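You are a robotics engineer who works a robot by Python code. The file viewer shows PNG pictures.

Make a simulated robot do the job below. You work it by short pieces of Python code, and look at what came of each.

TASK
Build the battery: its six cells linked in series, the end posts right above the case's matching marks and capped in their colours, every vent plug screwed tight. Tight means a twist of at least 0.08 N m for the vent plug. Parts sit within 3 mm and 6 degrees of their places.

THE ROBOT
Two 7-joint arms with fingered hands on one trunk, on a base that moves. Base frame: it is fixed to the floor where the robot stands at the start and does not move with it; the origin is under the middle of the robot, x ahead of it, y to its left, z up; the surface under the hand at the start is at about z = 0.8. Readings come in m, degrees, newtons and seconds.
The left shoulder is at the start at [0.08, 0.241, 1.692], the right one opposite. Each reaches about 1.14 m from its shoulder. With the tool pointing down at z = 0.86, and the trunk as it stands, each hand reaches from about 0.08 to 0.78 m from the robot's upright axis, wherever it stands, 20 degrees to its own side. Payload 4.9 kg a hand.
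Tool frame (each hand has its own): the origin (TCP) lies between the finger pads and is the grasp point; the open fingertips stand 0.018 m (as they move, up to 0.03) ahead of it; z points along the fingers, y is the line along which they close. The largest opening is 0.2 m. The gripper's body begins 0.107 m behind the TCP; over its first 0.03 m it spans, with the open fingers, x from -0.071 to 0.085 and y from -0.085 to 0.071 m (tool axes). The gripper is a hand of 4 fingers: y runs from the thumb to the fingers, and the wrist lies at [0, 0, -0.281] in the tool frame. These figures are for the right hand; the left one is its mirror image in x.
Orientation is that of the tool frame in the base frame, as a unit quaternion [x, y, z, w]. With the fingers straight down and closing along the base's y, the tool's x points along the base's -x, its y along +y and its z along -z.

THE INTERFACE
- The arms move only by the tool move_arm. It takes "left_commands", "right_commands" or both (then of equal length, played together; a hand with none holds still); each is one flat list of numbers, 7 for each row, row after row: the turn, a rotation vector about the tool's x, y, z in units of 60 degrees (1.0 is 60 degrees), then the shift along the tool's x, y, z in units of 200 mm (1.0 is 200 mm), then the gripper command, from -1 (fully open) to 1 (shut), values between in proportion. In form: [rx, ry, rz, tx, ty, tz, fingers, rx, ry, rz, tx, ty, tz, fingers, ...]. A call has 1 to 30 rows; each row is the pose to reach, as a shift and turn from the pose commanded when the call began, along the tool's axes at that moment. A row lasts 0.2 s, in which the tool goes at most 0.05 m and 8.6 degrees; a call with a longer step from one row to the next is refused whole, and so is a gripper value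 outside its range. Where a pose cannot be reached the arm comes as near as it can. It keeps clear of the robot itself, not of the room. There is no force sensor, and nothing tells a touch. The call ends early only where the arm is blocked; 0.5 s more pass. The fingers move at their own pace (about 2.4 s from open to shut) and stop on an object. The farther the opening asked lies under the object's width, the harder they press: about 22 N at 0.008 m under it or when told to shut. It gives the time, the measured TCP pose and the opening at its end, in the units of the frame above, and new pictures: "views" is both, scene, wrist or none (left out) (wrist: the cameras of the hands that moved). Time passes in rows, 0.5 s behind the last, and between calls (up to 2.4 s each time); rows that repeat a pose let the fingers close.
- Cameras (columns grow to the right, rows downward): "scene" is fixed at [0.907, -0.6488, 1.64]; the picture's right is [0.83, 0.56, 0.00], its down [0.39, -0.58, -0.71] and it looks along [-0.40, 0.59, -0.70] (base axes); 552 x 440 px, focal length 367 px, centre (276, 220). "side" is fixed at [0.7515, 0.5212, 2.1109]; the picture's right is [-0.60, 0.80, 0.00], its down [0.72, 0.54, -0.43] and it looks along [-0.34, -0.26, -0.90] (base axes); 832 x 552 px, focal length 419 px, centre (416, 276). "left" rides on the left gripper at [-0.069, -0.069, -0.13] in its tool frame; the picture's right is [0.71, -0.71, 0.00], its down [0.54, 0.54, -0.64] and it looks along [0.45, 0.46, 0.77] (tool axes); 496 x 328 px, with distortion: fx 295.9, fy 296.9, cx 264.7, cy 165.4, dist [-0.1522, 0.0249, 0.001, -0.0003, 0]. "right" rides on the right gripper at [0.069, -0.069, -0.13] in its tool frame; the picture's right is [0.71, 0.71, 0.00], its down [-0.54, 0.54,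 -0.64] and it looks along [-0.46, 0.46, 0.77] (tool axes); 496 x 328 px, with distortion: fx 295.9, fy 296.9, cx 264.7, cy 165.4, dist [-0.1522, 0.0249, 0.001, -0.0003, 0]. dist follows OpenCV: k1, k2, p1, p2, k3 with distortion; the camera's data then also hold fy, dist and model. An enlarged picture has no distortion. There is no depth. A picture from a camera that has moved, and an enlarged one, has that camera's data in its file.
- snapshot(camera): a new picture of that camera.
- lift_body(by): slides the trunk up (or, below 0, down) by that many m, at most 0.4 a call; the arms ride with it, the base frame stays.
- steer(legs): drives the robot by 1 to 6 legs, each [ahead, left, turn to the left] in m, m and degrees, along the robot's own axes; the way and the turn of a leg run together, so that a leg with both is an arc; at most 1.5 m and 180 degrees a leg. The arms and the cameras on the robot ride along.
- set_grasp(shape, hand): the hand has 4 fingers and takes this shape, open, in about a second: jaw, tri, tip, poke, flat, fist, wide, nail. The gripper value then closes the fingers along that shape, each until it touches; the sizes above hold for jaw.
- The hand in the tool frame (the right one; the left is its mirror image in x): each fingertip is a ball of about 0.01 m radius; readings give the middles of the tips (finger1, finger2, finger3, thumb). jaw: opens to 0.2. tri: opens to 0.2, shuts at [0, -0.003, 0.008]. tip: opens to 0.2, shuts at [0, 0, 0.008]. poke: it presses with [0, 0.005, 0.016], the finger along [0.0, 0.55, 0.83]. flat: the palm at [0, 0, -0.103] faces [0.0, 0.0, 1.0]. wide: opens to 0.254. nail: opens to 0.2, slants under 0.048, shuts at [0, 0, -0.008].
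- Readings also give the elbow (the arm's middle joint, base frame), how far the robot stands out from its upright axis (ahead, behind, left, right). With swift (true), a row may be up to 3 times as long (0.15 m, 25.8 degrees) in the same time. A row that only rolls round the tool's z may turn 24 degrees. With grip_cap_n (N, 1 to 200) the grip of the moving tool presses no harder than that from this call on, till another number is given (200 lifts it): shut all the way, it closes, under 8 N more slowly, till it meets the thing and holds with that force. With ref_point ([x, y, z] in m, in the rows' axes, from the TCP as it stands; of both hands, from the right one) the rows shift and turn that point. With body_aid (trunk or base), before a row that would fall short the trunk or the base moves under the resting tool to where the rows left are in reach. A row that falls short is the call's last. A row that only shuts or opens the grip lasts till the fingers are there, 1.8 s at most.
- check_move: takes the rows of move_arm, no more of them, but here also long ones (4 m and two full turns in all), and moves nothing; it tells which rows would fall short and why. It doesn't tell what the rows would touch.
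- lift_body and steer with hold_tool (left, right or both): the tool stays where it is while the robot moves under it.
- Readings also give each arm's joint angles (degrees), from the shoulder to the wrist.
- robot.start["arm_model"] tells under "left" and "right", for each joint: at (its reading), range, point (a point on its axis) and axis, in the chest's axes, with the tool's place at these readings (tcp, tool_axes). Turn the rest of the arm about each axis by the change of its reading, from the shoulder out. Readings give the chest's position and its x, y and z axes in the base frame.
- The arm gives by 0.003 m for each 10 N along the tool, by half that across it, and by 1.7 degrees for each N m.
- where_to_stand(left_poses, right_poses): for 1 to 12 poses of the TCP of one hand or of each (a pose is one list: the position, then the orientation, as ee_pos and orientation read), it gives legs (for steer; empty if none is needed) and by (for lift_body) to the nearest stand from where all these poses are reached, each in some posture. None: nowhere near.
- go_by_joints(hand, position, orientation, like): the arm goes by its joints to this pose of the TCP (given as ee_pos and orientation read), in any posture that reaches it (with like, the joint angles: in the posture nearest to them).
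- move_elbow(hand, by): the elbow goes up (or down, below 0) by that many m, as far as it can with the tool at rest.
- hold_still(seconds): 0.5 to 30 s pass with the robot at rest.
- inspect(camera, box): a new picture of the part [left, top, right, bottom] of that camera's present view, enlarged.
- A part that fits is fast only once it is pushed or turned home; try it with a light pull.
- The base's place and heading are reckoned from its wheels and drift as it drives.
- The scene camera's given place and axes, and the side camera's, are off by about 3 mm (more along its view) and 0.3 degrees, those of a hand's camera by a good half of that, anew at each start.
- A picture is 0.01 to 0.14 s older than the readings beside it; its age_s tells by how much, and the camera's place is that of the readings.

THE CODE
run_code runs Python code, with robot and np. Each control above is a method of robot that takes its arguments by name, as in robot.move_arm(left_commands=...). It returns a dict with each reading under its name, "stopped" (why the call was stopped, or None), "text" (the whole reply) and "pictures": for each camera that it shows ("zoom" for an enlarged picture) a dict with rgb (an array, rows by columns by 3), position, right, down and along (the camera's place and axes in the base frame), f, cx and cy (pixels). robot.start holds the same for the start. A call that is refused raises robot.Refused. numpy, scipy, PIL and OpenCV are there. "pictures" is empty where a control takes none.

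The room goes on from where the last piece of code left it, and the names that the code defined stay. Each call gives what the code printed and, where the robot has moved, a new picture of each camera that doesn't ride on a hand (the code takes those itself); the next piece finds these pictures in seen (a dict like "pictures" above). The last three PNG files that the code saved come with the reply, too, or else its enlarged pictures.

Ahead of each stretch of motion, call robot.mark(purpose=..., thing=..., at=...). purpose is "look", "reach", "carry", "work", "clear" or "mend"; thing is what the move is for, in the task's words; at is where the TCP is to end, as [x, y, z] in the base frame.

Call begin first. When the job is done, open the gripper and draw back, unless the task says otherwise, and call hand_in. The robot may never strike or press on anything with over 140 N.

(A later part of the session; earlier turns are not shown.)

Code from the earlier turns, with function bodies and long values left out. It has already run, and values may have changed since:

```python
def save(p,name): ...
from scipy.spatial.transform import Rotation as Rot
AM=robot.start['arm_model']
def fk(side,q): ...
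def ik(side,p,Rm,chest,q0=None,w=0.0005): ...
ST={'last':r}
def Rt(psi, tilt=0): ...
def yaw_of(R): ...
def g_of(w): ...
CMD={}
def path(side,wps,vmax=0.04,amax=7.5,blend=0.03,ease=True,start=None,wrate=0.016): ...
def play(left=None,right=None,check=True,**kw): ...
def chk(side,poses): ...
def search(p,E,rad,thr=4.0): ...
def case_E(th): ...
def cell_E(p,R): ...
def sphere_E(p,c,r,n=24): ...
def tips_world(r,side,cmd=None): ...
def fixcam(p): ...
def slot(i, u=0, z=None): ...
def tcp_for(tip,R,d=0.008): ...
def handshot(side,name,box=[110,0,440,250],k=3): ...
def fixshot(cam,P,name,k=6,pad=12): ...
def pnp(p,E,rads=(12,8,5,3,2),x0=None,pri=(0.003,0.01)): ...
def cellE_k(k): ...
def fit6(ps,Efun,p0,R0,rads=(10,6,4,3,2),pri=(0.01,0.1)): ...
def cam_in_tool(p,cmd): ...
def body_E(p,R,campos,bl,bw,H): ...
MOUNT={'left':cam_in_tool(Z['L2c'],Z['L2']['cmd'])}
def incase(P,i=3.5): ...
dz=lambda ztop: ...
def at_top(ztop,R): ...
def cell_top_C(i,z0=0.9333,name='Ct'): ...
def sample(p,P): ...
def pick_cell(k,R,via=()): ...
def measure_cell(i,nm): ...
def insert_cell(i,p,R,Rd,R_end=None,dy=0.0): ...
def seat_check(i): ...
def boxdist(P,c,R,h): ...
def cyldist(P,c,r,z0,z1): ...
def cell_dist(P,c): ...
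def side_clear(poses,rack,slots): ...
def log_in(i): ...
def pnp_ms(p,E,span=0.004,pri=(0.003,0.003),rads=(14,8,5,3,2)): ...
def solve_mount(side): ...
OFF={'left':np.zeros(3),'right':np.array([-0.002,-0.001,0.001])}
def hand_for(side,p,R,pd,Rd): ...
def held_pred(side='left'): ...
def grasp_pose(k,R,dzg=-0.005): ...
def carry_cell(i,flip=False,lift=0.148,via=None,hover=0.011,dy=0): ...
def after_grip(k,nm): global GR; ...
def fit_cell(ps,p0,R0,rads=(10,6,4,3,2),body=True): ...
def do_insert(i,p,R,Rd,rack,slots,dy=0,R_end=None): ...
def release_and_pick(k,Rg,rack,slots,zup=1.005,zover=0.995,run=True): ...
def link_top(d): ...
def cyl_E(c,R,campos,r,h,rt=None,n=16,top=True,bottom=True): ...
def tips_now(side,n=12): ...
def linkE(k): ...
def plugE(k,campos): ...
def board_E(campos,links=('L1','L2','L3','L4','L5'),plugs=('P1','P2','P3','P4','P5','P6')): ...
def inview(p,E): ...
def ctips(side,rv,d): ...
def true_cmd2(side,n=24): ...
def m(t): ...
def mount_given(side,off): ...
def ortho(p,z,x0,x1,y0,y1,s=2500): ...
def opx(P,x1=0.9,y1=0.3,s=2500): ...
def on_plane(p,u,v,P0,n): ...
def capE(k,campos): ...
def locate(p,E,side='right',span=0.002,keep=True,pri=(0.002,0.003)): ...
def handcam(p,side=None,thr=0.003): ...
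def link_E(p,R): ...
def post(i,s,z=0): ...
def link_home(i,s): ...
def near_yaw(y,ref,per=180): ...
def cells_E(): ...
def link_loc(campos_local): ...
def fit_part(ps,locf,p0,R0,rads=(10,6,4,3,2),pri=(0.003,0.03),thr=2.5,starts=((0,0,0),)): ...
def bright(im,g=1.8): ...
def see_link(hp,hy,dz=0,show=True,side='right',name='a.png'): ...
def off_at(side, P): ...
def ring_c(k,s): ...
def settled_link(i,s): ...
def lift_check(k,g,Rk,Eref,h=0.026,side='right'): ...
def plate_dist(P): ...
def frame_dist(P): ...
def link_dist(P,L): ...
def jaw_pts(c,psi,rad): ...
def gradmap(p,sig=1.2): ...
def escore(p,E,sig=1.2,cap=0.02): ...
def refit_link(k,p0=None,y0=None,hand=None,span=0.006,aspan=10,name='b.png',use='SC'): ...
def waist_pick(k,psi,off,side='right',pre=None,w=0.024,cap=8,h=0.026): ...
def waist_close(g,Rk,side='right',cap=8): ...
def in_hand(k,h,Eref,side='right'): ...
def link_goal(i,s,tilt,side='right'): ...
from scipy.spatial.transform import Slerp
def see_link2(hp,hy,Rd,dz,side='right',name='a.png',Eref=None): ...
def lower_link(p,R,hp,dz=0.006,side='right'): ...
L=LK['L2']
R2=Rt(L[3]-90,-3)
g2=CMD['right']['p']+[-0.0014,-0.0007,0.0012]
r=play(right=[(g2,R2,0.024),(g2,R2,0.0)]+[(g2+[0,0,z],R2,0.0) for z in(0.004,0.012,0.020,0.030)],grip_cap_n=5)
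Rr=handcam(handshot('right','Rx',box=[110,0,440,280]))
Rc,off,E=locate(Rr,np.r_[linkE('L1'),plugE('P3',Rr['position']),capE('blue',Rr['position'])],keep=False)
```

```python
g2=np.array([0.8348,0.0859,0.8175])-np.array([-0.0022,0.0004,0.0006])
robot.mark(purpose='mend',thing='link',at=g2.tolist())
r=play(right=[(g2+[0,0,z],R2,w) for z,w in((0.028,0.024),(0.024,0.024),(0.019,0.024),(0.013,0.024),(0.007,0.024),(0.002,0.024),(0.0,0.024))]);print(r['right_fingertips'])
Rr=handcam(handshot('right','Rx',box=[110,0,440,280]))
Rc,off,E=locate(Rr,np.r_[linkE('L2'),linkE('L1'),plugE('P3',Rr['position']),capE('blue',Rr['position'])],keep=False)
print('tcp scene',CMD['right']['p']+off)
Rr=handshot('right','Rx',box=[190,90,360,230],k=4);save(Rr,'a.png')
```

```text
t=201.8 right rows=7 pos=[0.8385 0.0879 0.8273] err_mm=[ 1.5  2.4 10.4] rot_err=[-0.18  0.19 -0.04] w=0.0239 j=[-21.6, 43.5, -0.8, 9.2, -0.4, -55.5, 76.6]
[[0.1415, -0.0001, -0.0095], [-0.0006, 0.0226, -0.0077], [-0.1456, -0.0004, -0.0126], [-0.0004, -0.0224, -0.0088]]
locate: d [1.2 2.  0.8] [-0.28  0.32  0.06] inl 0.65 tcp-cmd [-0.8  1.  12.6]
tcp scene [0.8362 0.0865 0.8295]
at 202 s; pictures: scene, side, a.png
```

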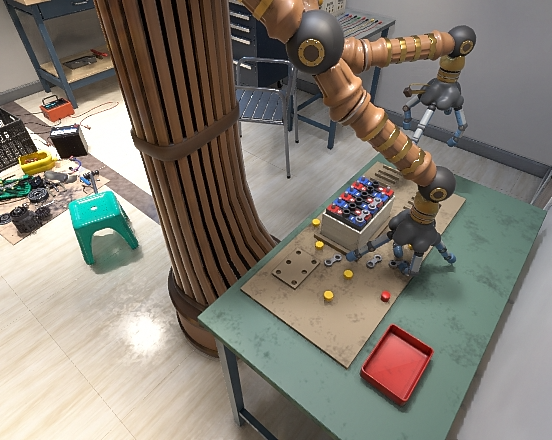

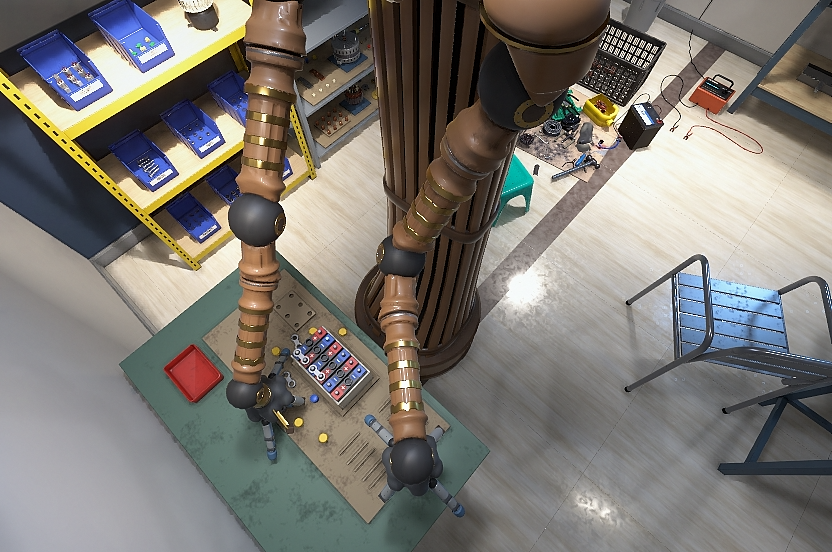

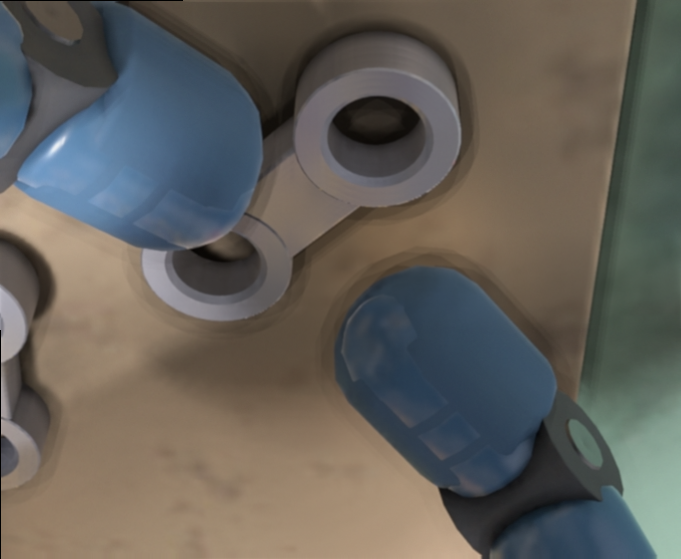

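```python
print(ST['last']['text'][:600]);print(ST['last']['stopped'])
robot.mark(purpose='mend',thing='link',at=ST['last']['right_ee_pos'])
r=robot.lift_body(by=-0.07,hold_tool='both');ST['last']=r
print(r['text'])
for s in('right','left'):
    p,R=true_cmd2(s);print(s,p,yaw_of(R),R.apply([0,0,1]))
```

```text
t: 201.8
left_ee_pos: [0.739, 0.5011, 0.9993]
left_orientation: [0.744, 0.668, -0.002, 0.003]
left_grip_width: 0.1269
left_shape: tip
left_fingertips: [[-0.1453, -0.0001, -0.0115], [0.0001, 0.074, 0.0084], [0.1457, -0.0002, -0.0128], [0.0001, -0.0725, 0.0079]]
left_joint angles: [-44.8, 25.3, 85.9, 93.1, -24.9, -94.5, -48.8]
left_elbow: [0.4161, 0.2335, 1.2892]
right_ee_pos: [0.8385, 0.0879, 0.8273]
right_orientation: [0.952, 0.306, -0.027, 0.009]
right_grip_width: 0.0239
right_shape: nail
right_fingertips: [[0.1415, -0.0001, -0.0095], [-0.0006, 0.0226, -0.0077], [-0.1456, -0.0004, -0.0126], [
None
t: 202.9
left_ee_pos: [0.7391, 0.5011, 0.9993]
left_orientation: [0.744, 0.668, -0.002, 0.003]
left_grip_width: 0.1269
left_shape: tip
left_fingertips: [[-0.1453, -0.0001, -0.0115], [0.0001, 0.074, 0.0084], [0.1457, -0.0002, -0.0128], [0.0001, -0.0725, 0.0079]]
left_joint angles: [-44.9, 25.4, 85.8, 93.8, -25.1, -95.2, -48.9]
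left_elbow: [0.4167, 0.2351, 1.2846]
right_ee_pos: [0.8381, 0.0876, 0.827]
right_orientation: [0.952, 0.306, -0.027, 0.009]
right_grip_width: 0.0239
right_shape: nail
right_fingertips: [[0.1374, -0.0003, -0.0049], [-0.0006, 0.0226, -0.0077], [-0.1456, -0.0004, -0.0126], [-0.0004, -0.0224, -0.0088]]
right_joint angles: [-21.7, 48.0, -0.2, 0.4, -0.9, -51.2, 76.7]
right_elbow: [0.5839, -0.0051, 1.4174]
right hand out of reach, approached as far as the arm can: row 1
trunk travel left (down, up): [-0.703, 0.137]
robot x, y, heading: [0.1704, 0.1018, -0.1]
stands out: [0.795, 0.3, 0.562, 0.341]
chest position: [0.1775, 0.1027, 1.6859]
chest axes: [[1.0, -0.0027, -0.0043], [0.0027, 1.0, -0.0009], [0.0043, 0.0009, 1.0]]
code60:9: RuntimeWarning: Mean of empty slice.
  D=np.array(D);Y=np.array(Y);R,_=Rot.align_vectors(Y-Y.mean(0),D-D.mean(0));m0=(Y-R.apply(D)).mean(0)
numpy/_core/_methods.py:144: RuntimeWarning: invalid value encountered in scalar divide
  ret = ret.dtype.type(ret / rcount)
Traceback (most recent call last):
  File "code116", line 7, in <module>
    p,R=true_cmd2(s);print(s,p,yaw_of(R),R.apply([0,0,1]))
        ~~~~~~~~~^^^
  File "code60", line 9, in true_cmd2
    D=np.array(D);Y=np.array(Y);R,_=Rot.align_vectors(Y-Y.mean(0),D-D.mean(0));m0=(Y-R.apply(D)).mean(0)
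                                    ~~~~~~~~~~~~~~~~~^^^^^^^^^^^^^^^^^^^^^^^^^
ValueError: Expected input `a` to have shape (3,) or (N, 3), got (0,)
at 203 s; pictures: scene, side
```

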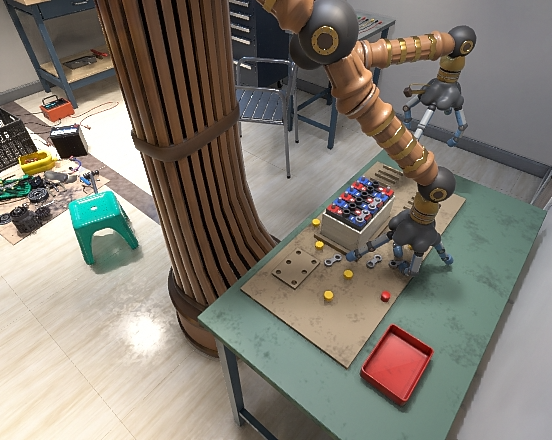

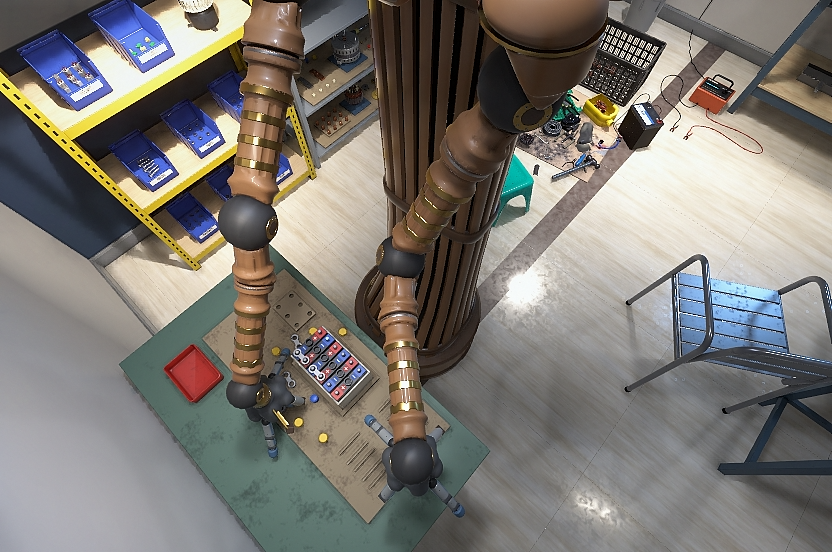

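```python
print(AM['right']['range'])
q=np.array(ST['last']['right_joint angles'])
print(np.round(AM['right']['point'],3))
for j4 in(-10,-5,0,5,10,15,20,30):
    qq=q.copy();qq[3]=j4;a,b,_=fk('right',qq);wr=a+b@np.array([0,0,-0.281]);print(j4,np.round(np.linalg.norm(wr-np.array(AM['right']['point'][1])),4))
for rows in([0,0,0,0,0,0,g_of(0.024)],[0,0,0,0,0,-0.1,g_of(0.024)],[0,0,0,0,0,0.05,g_of(0.024)],[0,0.05,0,0,0,0,g_of(0.024)]):
    print(rows,robot.check_move(right_commands=rows)['text'])
```

```text
[[-107.0, 107.0], [-66.0, 124.0], [-147.0, 147.0], [2.0, 147.0], [-164.0, 164.0], [-115.0, 115.0], [-172.0, 172.0]]
[[ 0.073 -0.243  0.11 ]
 [ 0.074 -0.243  0.   ]
 [ 0.115 -0.241 -0.128]
 [ 0.249 -0.231 -0.413]
 [ 0.386 -0.207 -0.414]
 [ 0.649 -0.157 -0.331]
 [ 0.65  -0.157 -0.401]]
-10 0.8494
-5 0.8554
0 0.8598
5 0.8626
10 0.8638
15 0.8633
20 0.8611
30 0.8519
[0, 0, 0, 0, 0, 0, 0.76] every row is in reach
right fingertips at the last pose, as now bent (base frame): [[0.948, 0.166, 0.827], [0.85, 0.068, 0.837], [0.719, 0.001, 0.85], [0.824, 0.104, 0.837]]
[0, 0, 0, 0, 0, -0.1, 0.76] right hand would fall short: row 1 (row 1: joint 4 at its end (1 is at the shoulder); short by 0.018 m and 0.0 degrees; another posture of the arm reaches the last pose; with body_aid the robot looks for a place from which the rows are in reach)
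right fingertips at the last pose, as now bent (base frame): [[0.949, 0.167, 0.847], [0.851, 0.069, 0.857], [0.72, 0.002, 0.87], [0.825, 0.105, 0.857]]
[0, 0, 0, 0, 0, 0.05, 0.76] right hand would fall short: row 1 (row 1: the arm is stretched; short by 0.005 m and 0.0 degrees; the last pose is in reach with the trunk moved by -0.15 m; with body_aid the robot looks for a place from which the rows are in reach)
right fingertips at the last pose, as now bent (base frame): [[0.948, 0.166, 0.817], [0.849, 0.068, 0.827], [0.718, 0.001, 0.84], [0.824, 0.104, 0.827]]
[0, 0.05, 0, 0, 0, 0, 0.76] every row is in reach
right fingertips at the last pose, as now bent (base frame): [[0.948, 0.166, 0.834], [0.85, 0.068, 0.837], [0.718, 0.001, 0.843], [0.824, 0.104, 0.837]]
at 203 s; pictures: scene, side
```

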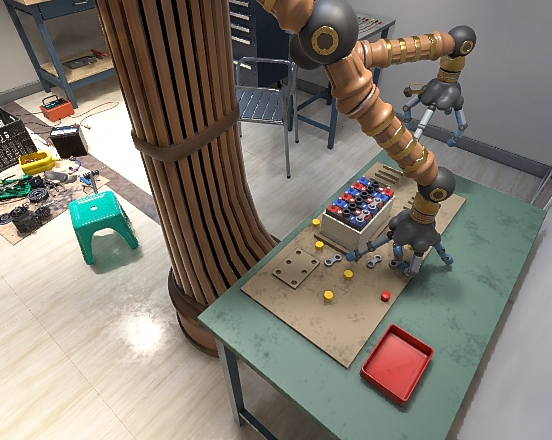

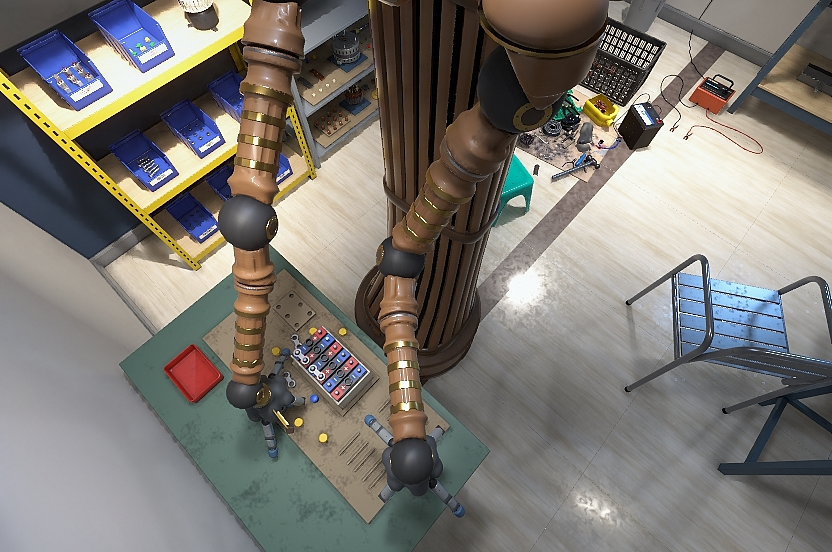

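```python
ch=np.array(ST['last']['chest position']);q0=np.array(ST['last']['right_joint angles'])
for h,dx in((0.05,0),(0.07,0),(0.09,0)):
    tgt=np.array([0.837+dx,0.0855,0.827+h]);Rg=Rt(-54.3,-3)
    q1,e=ik('right',tgt,Rg.as_matrix(),ch,q0=[-22,30,0,40,-1,-72,76]);print(np.round(q1,1),e)
    a0=fk('right',q0)[0]
    print(np.round([(fk('right',q0+(q1-q0)*t)[0]-a0)*1000 for t in np.linspace(0,1,11)],1).tolist())
```

```text
[-21.5  29.9   0.3  42.4  -0.9 -75.5  75.8] 5.302686048355275e-05
[[0.0, 0.0, 0.0], [3.5, 1.3, 0.8], [6.2, 2.3, 2.5], [8.0, 2.9, 4.9], [9.1, 3.1, 8.1], [9.4, 2.9, 12.0], [8.8, 2.4, 16.7], [7.4, 1.5, 22.1], [5.2, 0.2, 28.2], [2.1, -1.5, 34.9], [-1.8, -3.5, 42.4]]
[-21.5  28.3   0.3  48.1  -0.9 -79.6  75.8] 0.00013464994596039325
[[0.0, 0.0, 0.0], [4.6, 1.8, 1.9], [8.2, 3.2, 4.9], [10.8, 4.0, 8.8], [12.3, 4.4, 13.8], [12.7, 4.3, 19.7], [12.0, 3.7, 26.5], [10.3, 2.7, 34.2], [7.4, 1.1, 42.8], [3.3, -1.0, 52.2], [-1.8, -3.5, 62.4]]
[-21.5  27.1   0.3  52.9  -0.9 -83.2  75.7] 0.00018771727557154215
[[0.0, 0.0, 0.0], [5.8, 2.3, 3.1], [10.3, 4.0, 7.4], [13.5, 5.2, 13.0], [15.5, 5.7, 19.7], [16.1, 5.7, 27.6], [15.3, 5.1, 36.6], [13.1, 3.8, 46.6], [9.5, 2.0, 57.6], [4.6, -0.5, 69.5], [-1.8, -3.5, 82.4]]
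at 203 s; pictures: none, as the robot has not moved
```

```python
tgt=np.array([0.837,0.0855,0.917]);Rg=Rt(-54.0,-3)
robot.mark(purpose='mend',thing='link',at=[0.837,0.0855,0.852])
r=robot.go_by_joints(hand='right',position=tgt.tolist(),orientation=Rg.as_quat().tolist(),like=[-21.5,27.1,0.3,52.9,-0.9,-83.2,75.7]);ST['last']=r
print(r['stopped'],r['t'],r['right_ee_pos'],r['right_joint angles'],r['right_fingertips'])
assert r['right_joint angles'][3]>40
r=robot.lift_body(by=-0.065,hold_tool='left');ST['last']=r
print(r['stopped'],r['t'],r['right_ee_pos'],r['right_joint angles'],r['left_ee_pos'],r['chest position'])
for s in('right','left'):
    p,R=true_cmd2(s);print(s,p,yaw_of(R),R.apply([0,0,1]));CMD[s]=dict(p=p,R=R,w=CMD[s]['w'])
```

```text
None 205.7 [0.8359, 0.0847, 0.918] [-22.4, 26.4, 1.5, 55.0, -1.6, -84.0, 75.1] [[0.1441, 0.0, -0.0106], [-0.0006, 0.0226, -0.0077], [-0.1456, -0.0004, -0.0126], [-0.0004, -0.0224, -0.0088]]
None 207.3 [0.8375, 0.087, 0.8537] [-21.9, 26.5, 0.5, 54.9, -1.1, -84.0, 75.4] [0.7388, 0.5011, 0.9998] [0.1765, 0.1022, 1.6221]
right 20 22 res [0.1036 0.1108 0.0973] mean tip [-0.0005 -0.0001 -0.0102] dp [ 0.0224 -0.0699 34.9407] dR [ 0.0058 -0.0073  0.3397]
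right [0.837  0.0854 0.8518] -53.97982080467762 [-0.0422 -0.0307 -0.9986]
left 24 25 res [0.1762 0.1131 0.1531] mean tip [ 0.0002  0.0002 -0.0023] dp [-0.1056  0.1805  0.4189] dR [ 0.0105 -0.0338  0.0367]
left [0.7398 0.5002 1.0007] -6.037586056551201 [ 0.0029 -0.0012 -1.    ]
at 207 s; pictures: scene, side
```

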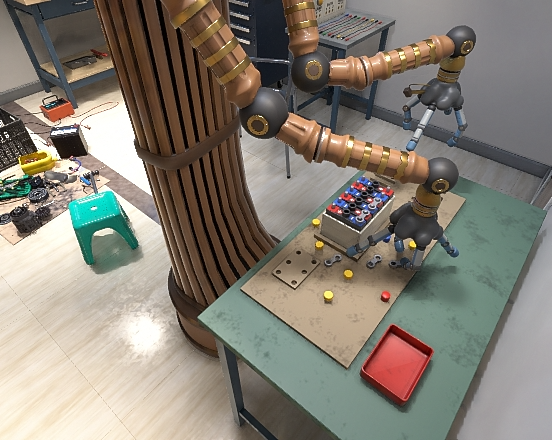

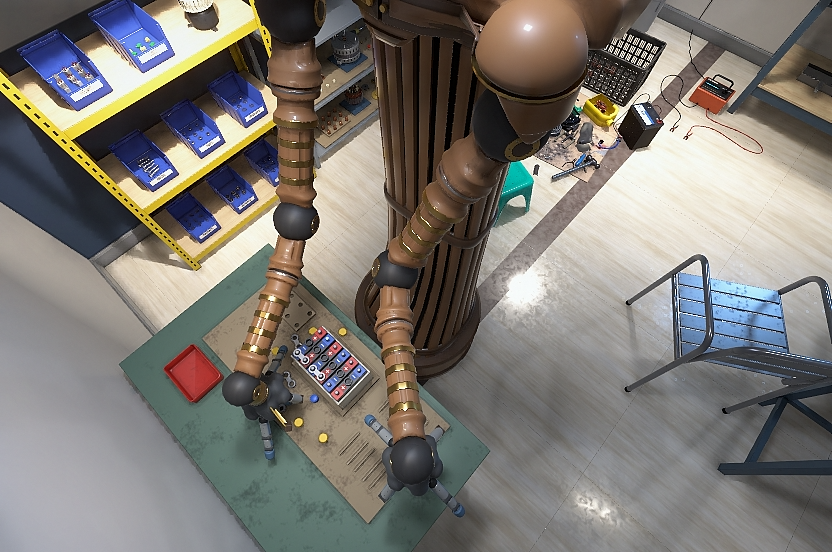

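```python
_play0=play
def play(left=None,right=None,**kw):
    r=_play0(left=left,right=right,**kw)
    for ln in r['text'].split('\n'):
        if 'reach' in ln or 'short' in ln or 'block' in ln: print('!!!',ln);raise RuntimeError(ln)
    return r
Eb=lambda c:np.r_[linkE('L2'),linkE('L1'),plugE('P3',c),capE('blue',c)]
Rr=handcam(handshot('right','Rx',box=[110,0,440,280]))
Rc,off,E=locate(Rr,Eb(Rr['position']),keep=False)
R2=Rt(-54.0,-3);g2=np.array([0.8348,0.0859,0.8178])-off+R2.apply([0,0,0.007])*[1,1,0]
print(g2)
robot.mark(purpose='reach',thing='link',at=g2.tolist())
r=play(right=[(g2+[0,0,z],R2,0.024) for z in(0.028,0.019,0.011,0.005,0.001,0.0)]);print(r['right_fingertips'])
Rr=handcam(handshot('right','Rx',box=[110,0,440,280]))
Rc,off,E=locate(Rr,Eb(Rr['position']),keep=False)
print('tcp scene',CMD['right']['p']+off)
Rr=handshot('right','Rx',box=[190,90,360,230],k=4);save(Rr,'a.png')
```

```text
locate: d [-0.7  0.8  0.2] [-0.25  0.24  0.22] inl 0.59 tcp-cmd [-2.7 -0.2  1.6]
[0.8372 0.0859 0.8162]
t=208.8 right rows=6 pos=[0.837  0.085  0.8171] err_mm=[-0.2 -0.9  0.9] rot_err=[-0.24  0.06  0.15] w=0.0239 j=[-21.9, 28.8, 0.6, 45.9, -1.2, -77.4, 75.5]
[[0.1441, 0.0, -0.0106], [-0.0006, 0.0226, -0.0077], [-0.1456, -0.0004, -0.0126], [-0.0004, -0.0224, -0.0088]]
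locate: d [-0.4  0.6  0.7] [-0.25  0.27  0.25] inl 0.66 tcp-cmd [-2.4 -0.4  2.1]
tcp scene [0.8348 0.0855 0.8184]
at 209 s; pictures: scene, side, a.png
```

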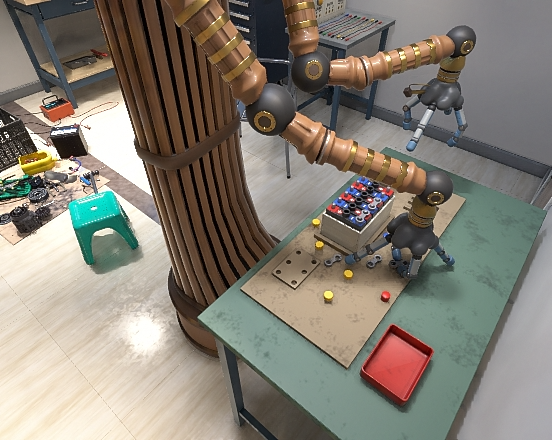

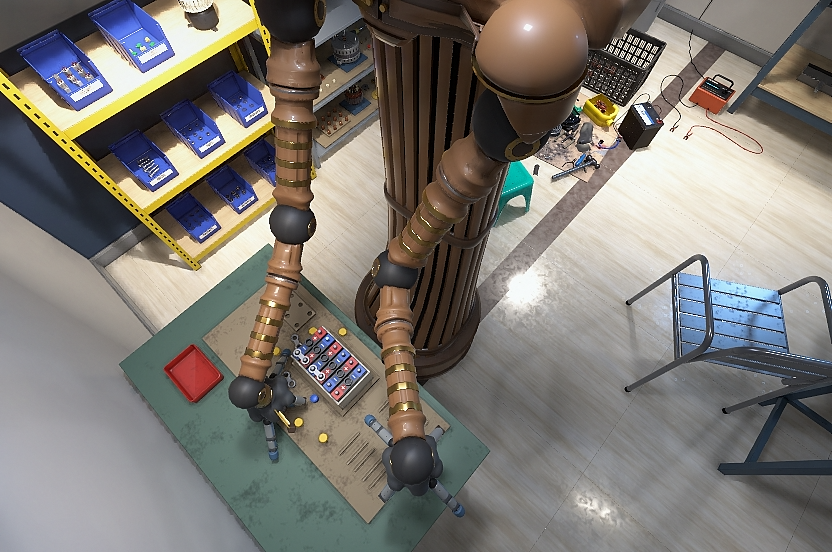

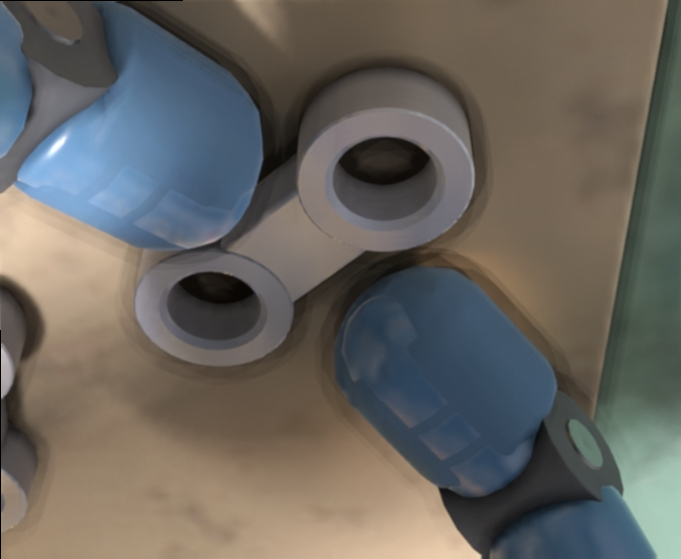

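```python
g2=g2+[0,0.0003,-0.0013]
robot.mark(purpose='reach',thing='link',at=g2.tolist())
r=play(right=[(g2,R2,0.024),(g2,R2,0.0)],grip_cap_n=5);print(r['right_fingertips'])
robot.mark(purpose='carry',thing='link',at=(g2+[0,0,0.03]).tolist())
r=play(right=[(g2+[0,0,z],R2,0.0) for z in(0.005,0.013,0.021,0.030)]);print(r['right_fingertips'])
pl2,Rl2,off2=in_hand('L2',0.030,lambda c:np.r_[linkE('L1'),plugE('P3',c),capE('blue',c)])
print(np.round(tips_now('right')*1000,1))
```

```text
t=210.1 right rows=2 pos=[0.8374 0.0856 0.8151] err_mm=[ 0.2 -0.6  0.2] rot_err=[-0.24  0.06  0.15] w=0.0106 j=[-22.0, 28.9, 0.6, 45.4, -1.2, -77.1, 75.6]
[[0.1387, -0.0003, -0.0068], [-0.0001, 0.0149, -0.008], [-0.142, 0.0004, -0.0089], [0.0001, -0.014, -0.0085]]
t=211.9 right rows=4 pos=[0.8374 0.0865 0.8461] err_mm=[0.2 0.3 1.2] rot_err=[-0.1  -0.02  0.11] w=0.01 j=[-22.1, 27.0, 0.6, 53.1, -1.2, -82.7, 75.5]
[[0.1263, -0.0007, 0.002], [-0.0001, 0.0149, -0.008], [-0.127, -0.0004, 0.0019], [0.0001, -0.014, -0.0085]]
locate: d [-1.   0.4  0.7] [-0.12  0.08  0.1 ] inl 0.74 tcp-cmd [-3.  -0.6  2.1]
in hand [ 0.  -0.6  0.3] [ 0.1 -0.9 -0.2] 0.47
[[ 125.9   -0.1    1.8]
 [  -0.2   14.9   -8.2]
 [-127.    -0.1    1.7]
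 [  -0.2  -14.1   -8.2]]
at 212 s; pictures: scene, side, a.png
```

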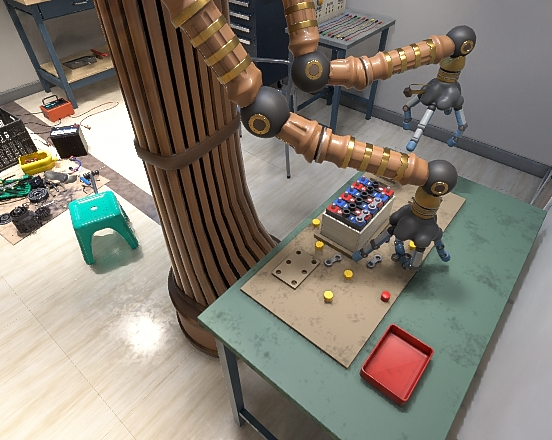

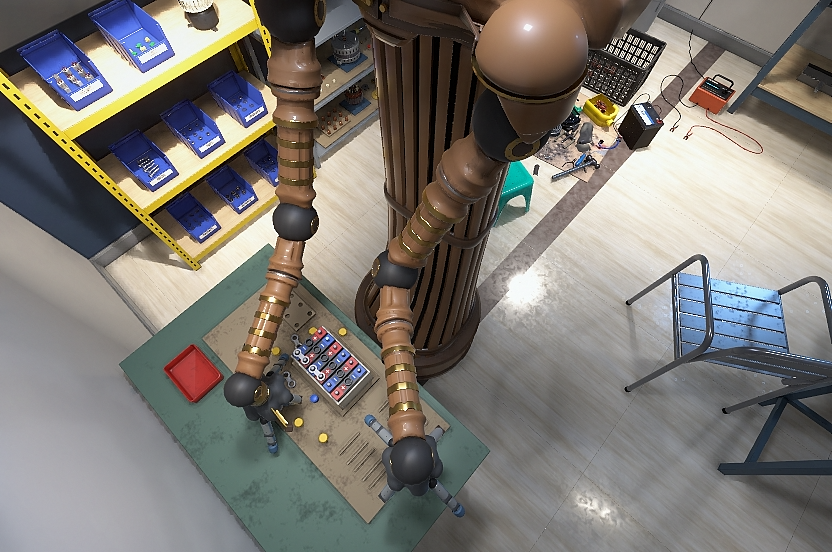

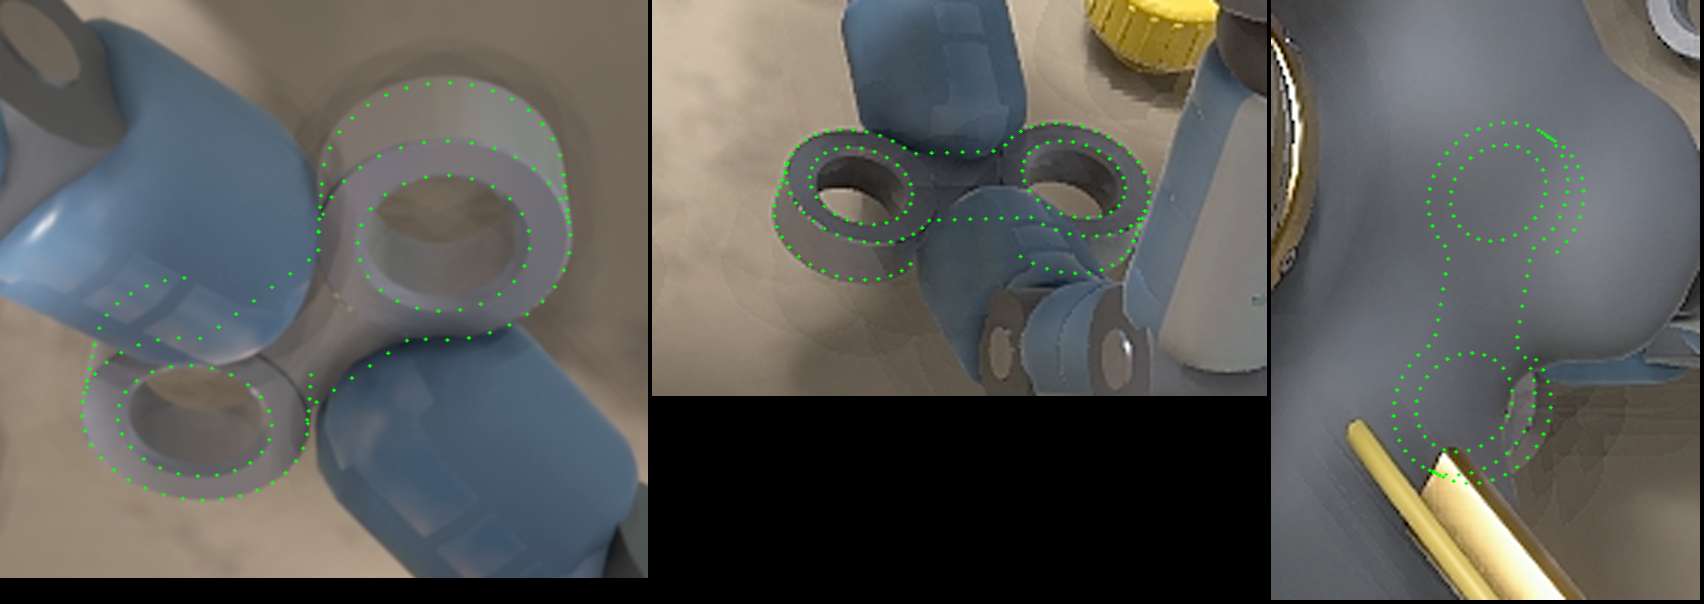

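```python
OFF['right']=np.array([-0.003,-0.0006,0.0021])
GR=dict(cmd=dict(CMD['right']),p=pl2,R=Rl2)
hp,hy,Rd=link_goal(5,1,-5.0)
p,R=held_pred('right')
OFF_case=np.array([-0.0026,-0.0008,0.0016])
P,Rh=hand_for('right',p,R,hp+[0,0,0.023],Rd);P=P+OFF['right']-OFF_case
print(P,yaw_of(Rh),Rh.apply([0.1265,0,0.002]),Rh.apply([-0.1265,0,0.002]))
c=CMD['right'];sl=Slerp([0,1],Rot.concatenate([c['R'],Rh]))
ps=path('right',[(np.array([0.832,0.095,0.90]),sl(0.25),0.0),(np.array([0.80,0.15,0.982]),sl(0.85),0.0),(P+[0.01,-0.005,0.016],Rh,0.0),(P,Rh,0.0)],vmax=0.03,amax=6,blend=0.02)
def spare_pts(p,R,tx,tz,n=14):
    pts=[]
    for s in(-1,1):
        a=np.array([s*tx,0,tz]);b=np.array([s*0.0576,0,-0.114]);m=(a+b)/2+[s*0.012,0,-0.006]
        pts+=[a+(m-a)*t for t in np.linspace(0,1,n//2)]+[m+(b-m)*t for t in np.linspace(0,1,n//2)]
    return p+R.apply(np.array(pts))
Lp=spare_pts(CMD['left']['p'],CMD['left']['R'],0.146,-0.013)
print([int(1000*(np.linalg.norm(spare_pts(p_,R_,0.1265,0.002)[:,None]-Lp[None],axis=2).min()-0.024)) for p_,R_,w in ps])
print(len(ps),side_clear(ps,[],range(1,7)));print(chk('right',ps))
```

```text
[0.7192 0.2114 0.9568] -6.250600174027315 [ 0.0136  0.1239 -0.0214] [-0.0137 -0.1246  0.0175]
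[259, 244, 226, 202, 176, 152, 127, 99, 66, 34, 13, 10]
12 [25 32 36 38 45 52 64 61 43 31 14  6]
every row is in reach
right fingertips at the last pose, as now bent (base frame): [[0.733, 0.335, 0.936], [0.734, 0.211, 0.965], [0.705, 0.086, 0.975], [0.705, 0.214, 0.965]]
at 212 s; pictures: scene, side
```

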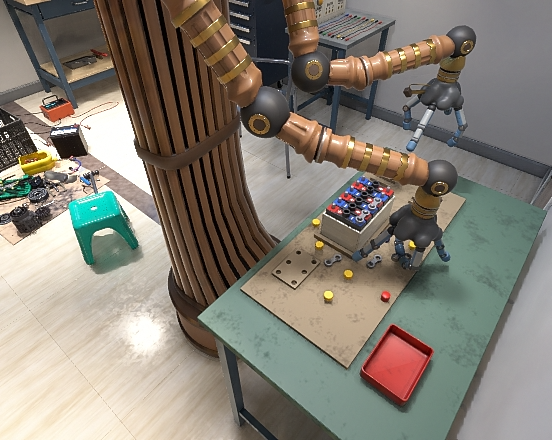

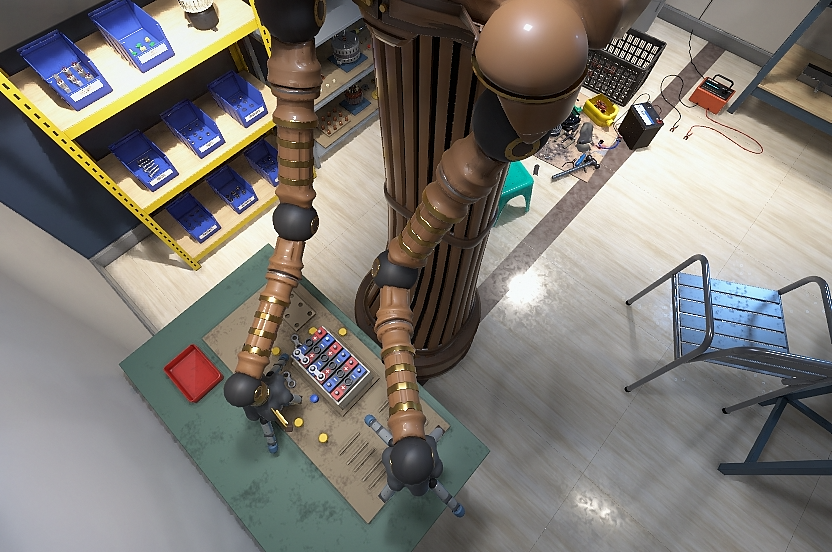

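```python
cl=CMD['left'];pl_=path('left',[(cl['p']+[-0.03,0.10,0.01],cl['R'],cl['w'])],vmax=0.016,blend=0.012)
print(len(pl_),chk('left',pl_))
robot.mark(purpose='carry',thing='link',at=P.tolist())
r=play(right=ps,left=pl_);print(r['right_fingertips'])
OFF['right']=OFF_case
p,R,off=see_link2(hp,hy,Rd,0.023)
```

```text
9 every row is in reach
left fingertips at the last pose, as now bent (base frame): [[0.694, 0.456, 1.023], [0.783, 0.592, 1.003], [0.725, 0.745, 1.024], [0.637, 0.608, 1.003]]
t=215.4 left rows=12 pos=[0.7086 0.6004 1.0108] err_mm=[-1.2  0.2  0.1] rot_err=[-0.18  0.1  -0.12] w=0.1269 j=[-29.1, 27.2, 78.6, 100.5, -27.2, -104.5, -61.5]
t=215.4 right rows=12 pos=[0.7175 0.2117 0.957 ] err_mm=[-1.7  0.3  0.2] rot_err=[-0.14  0.21 -0.1 ] w=0.01 j=[-31.0, 21.2, -12.8, 77.5, -1.4, -104.8, 48.7]
[[0.1263, -0.0007, 0.002], [-0.0001, 0.0149, -0.008], [-0.127, -0.0004, 0.0019], [0.0001, -0.014, -0.0085]]
locate: d [ 0.2 -0.5 -0.6] [-0.26 -0.18  0.01] inl 0.27 tcp-cmd [-2.4 -1.3  1. ]
link vs home (u,v,z) [ 0.9 -1.1 21.9] [-0.   5.  -0.2] [0.54 0.56 0.  ]
at 215 s; pictures: scene, side, a.png, b.png
```

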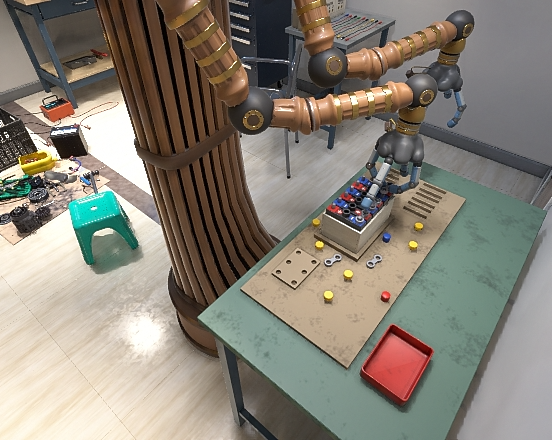

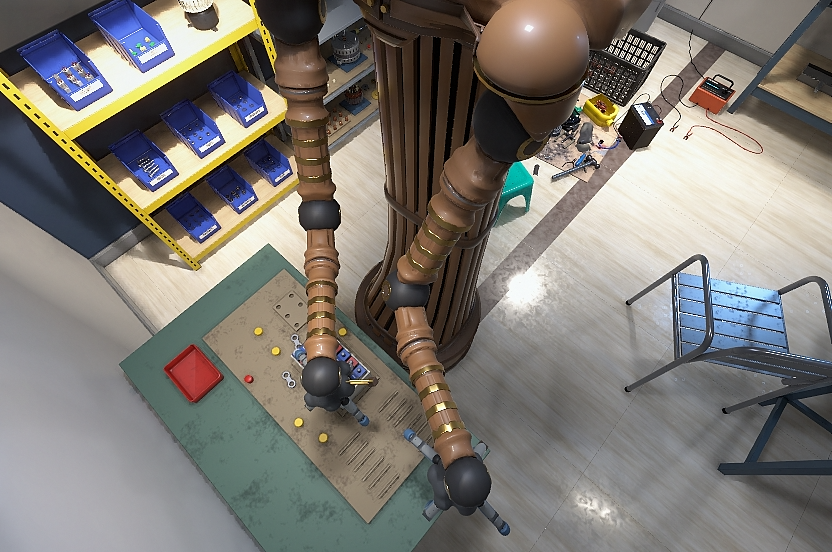

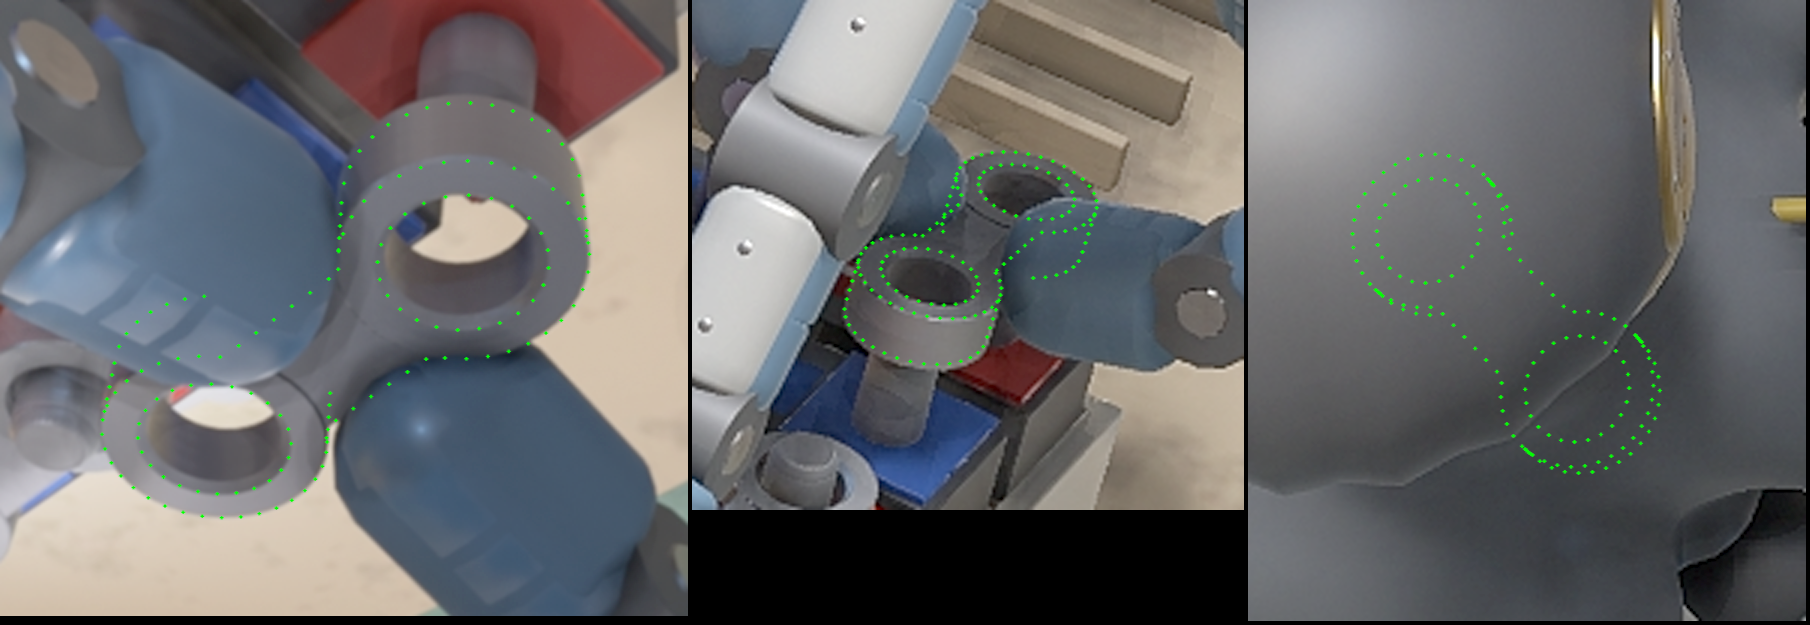

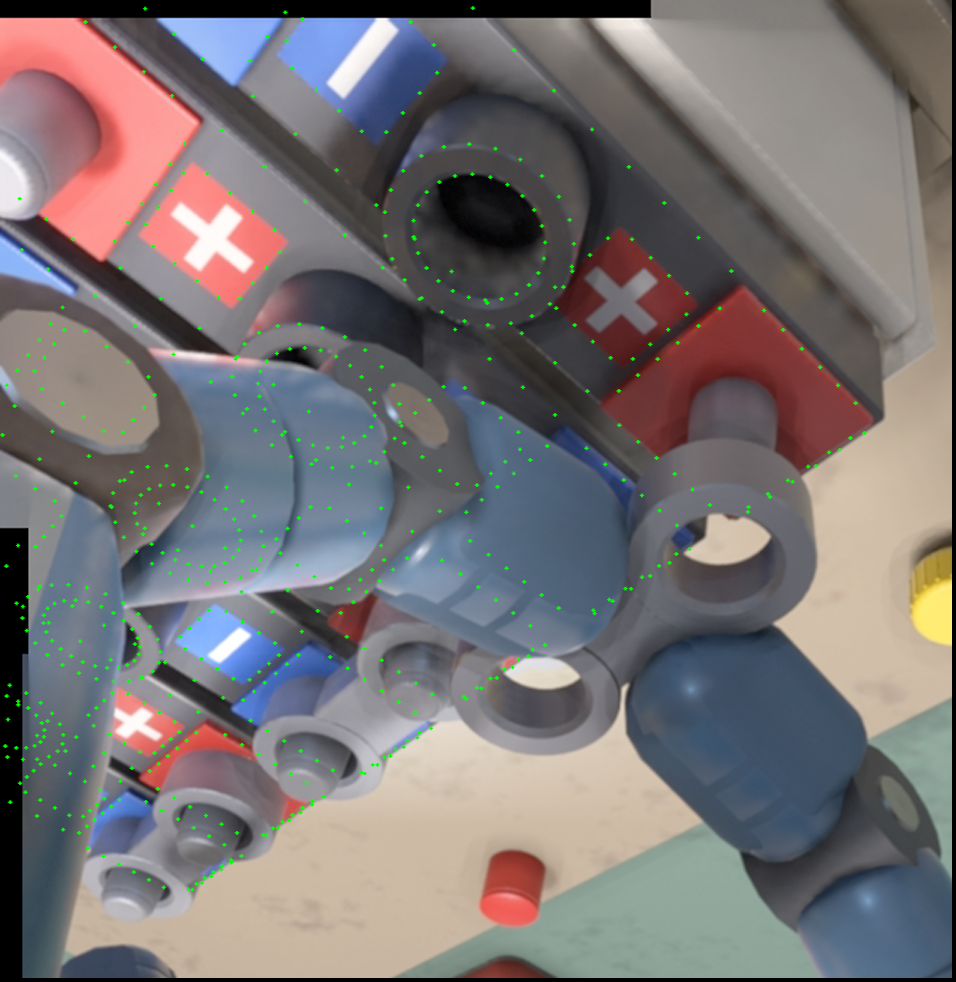

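```python
lower_link(p,R,hp,dz=0.0068)
p,R,off=see_link2(hp,hy,R,0.0068)
```

```text
t=216.9 right rows=6 pos=[0.7187 0.2128 0.9429] err_mm=[ 0.2 -0.3  1.2] rot_err=[-0.14  0.21 -0.1 ] w=0.01 j=[-31.3, 21.3, -12.9, 75.3, -1.4, -102.7, 49.0]
[[0.1263, -0.0007, 0.002], [-0.0001, 0.0149, -0.008], [-0.127, -0.0004, 0.0019], [0.0001, -0.014, -0.0085]]
locate: d [ 0.7 -0.5  0.7] [-0.21 -0.12  0.07] inl 0.3 tcp-cmd [-1.9 -1.3  2.3]
link vs home (u,v,z) [0.7 0.4 7.5] [ 0.1  5.2 -0.1] [0.52 0.61 0.02]
at 217 s; pictures: scene, side, a.png, b.png
```

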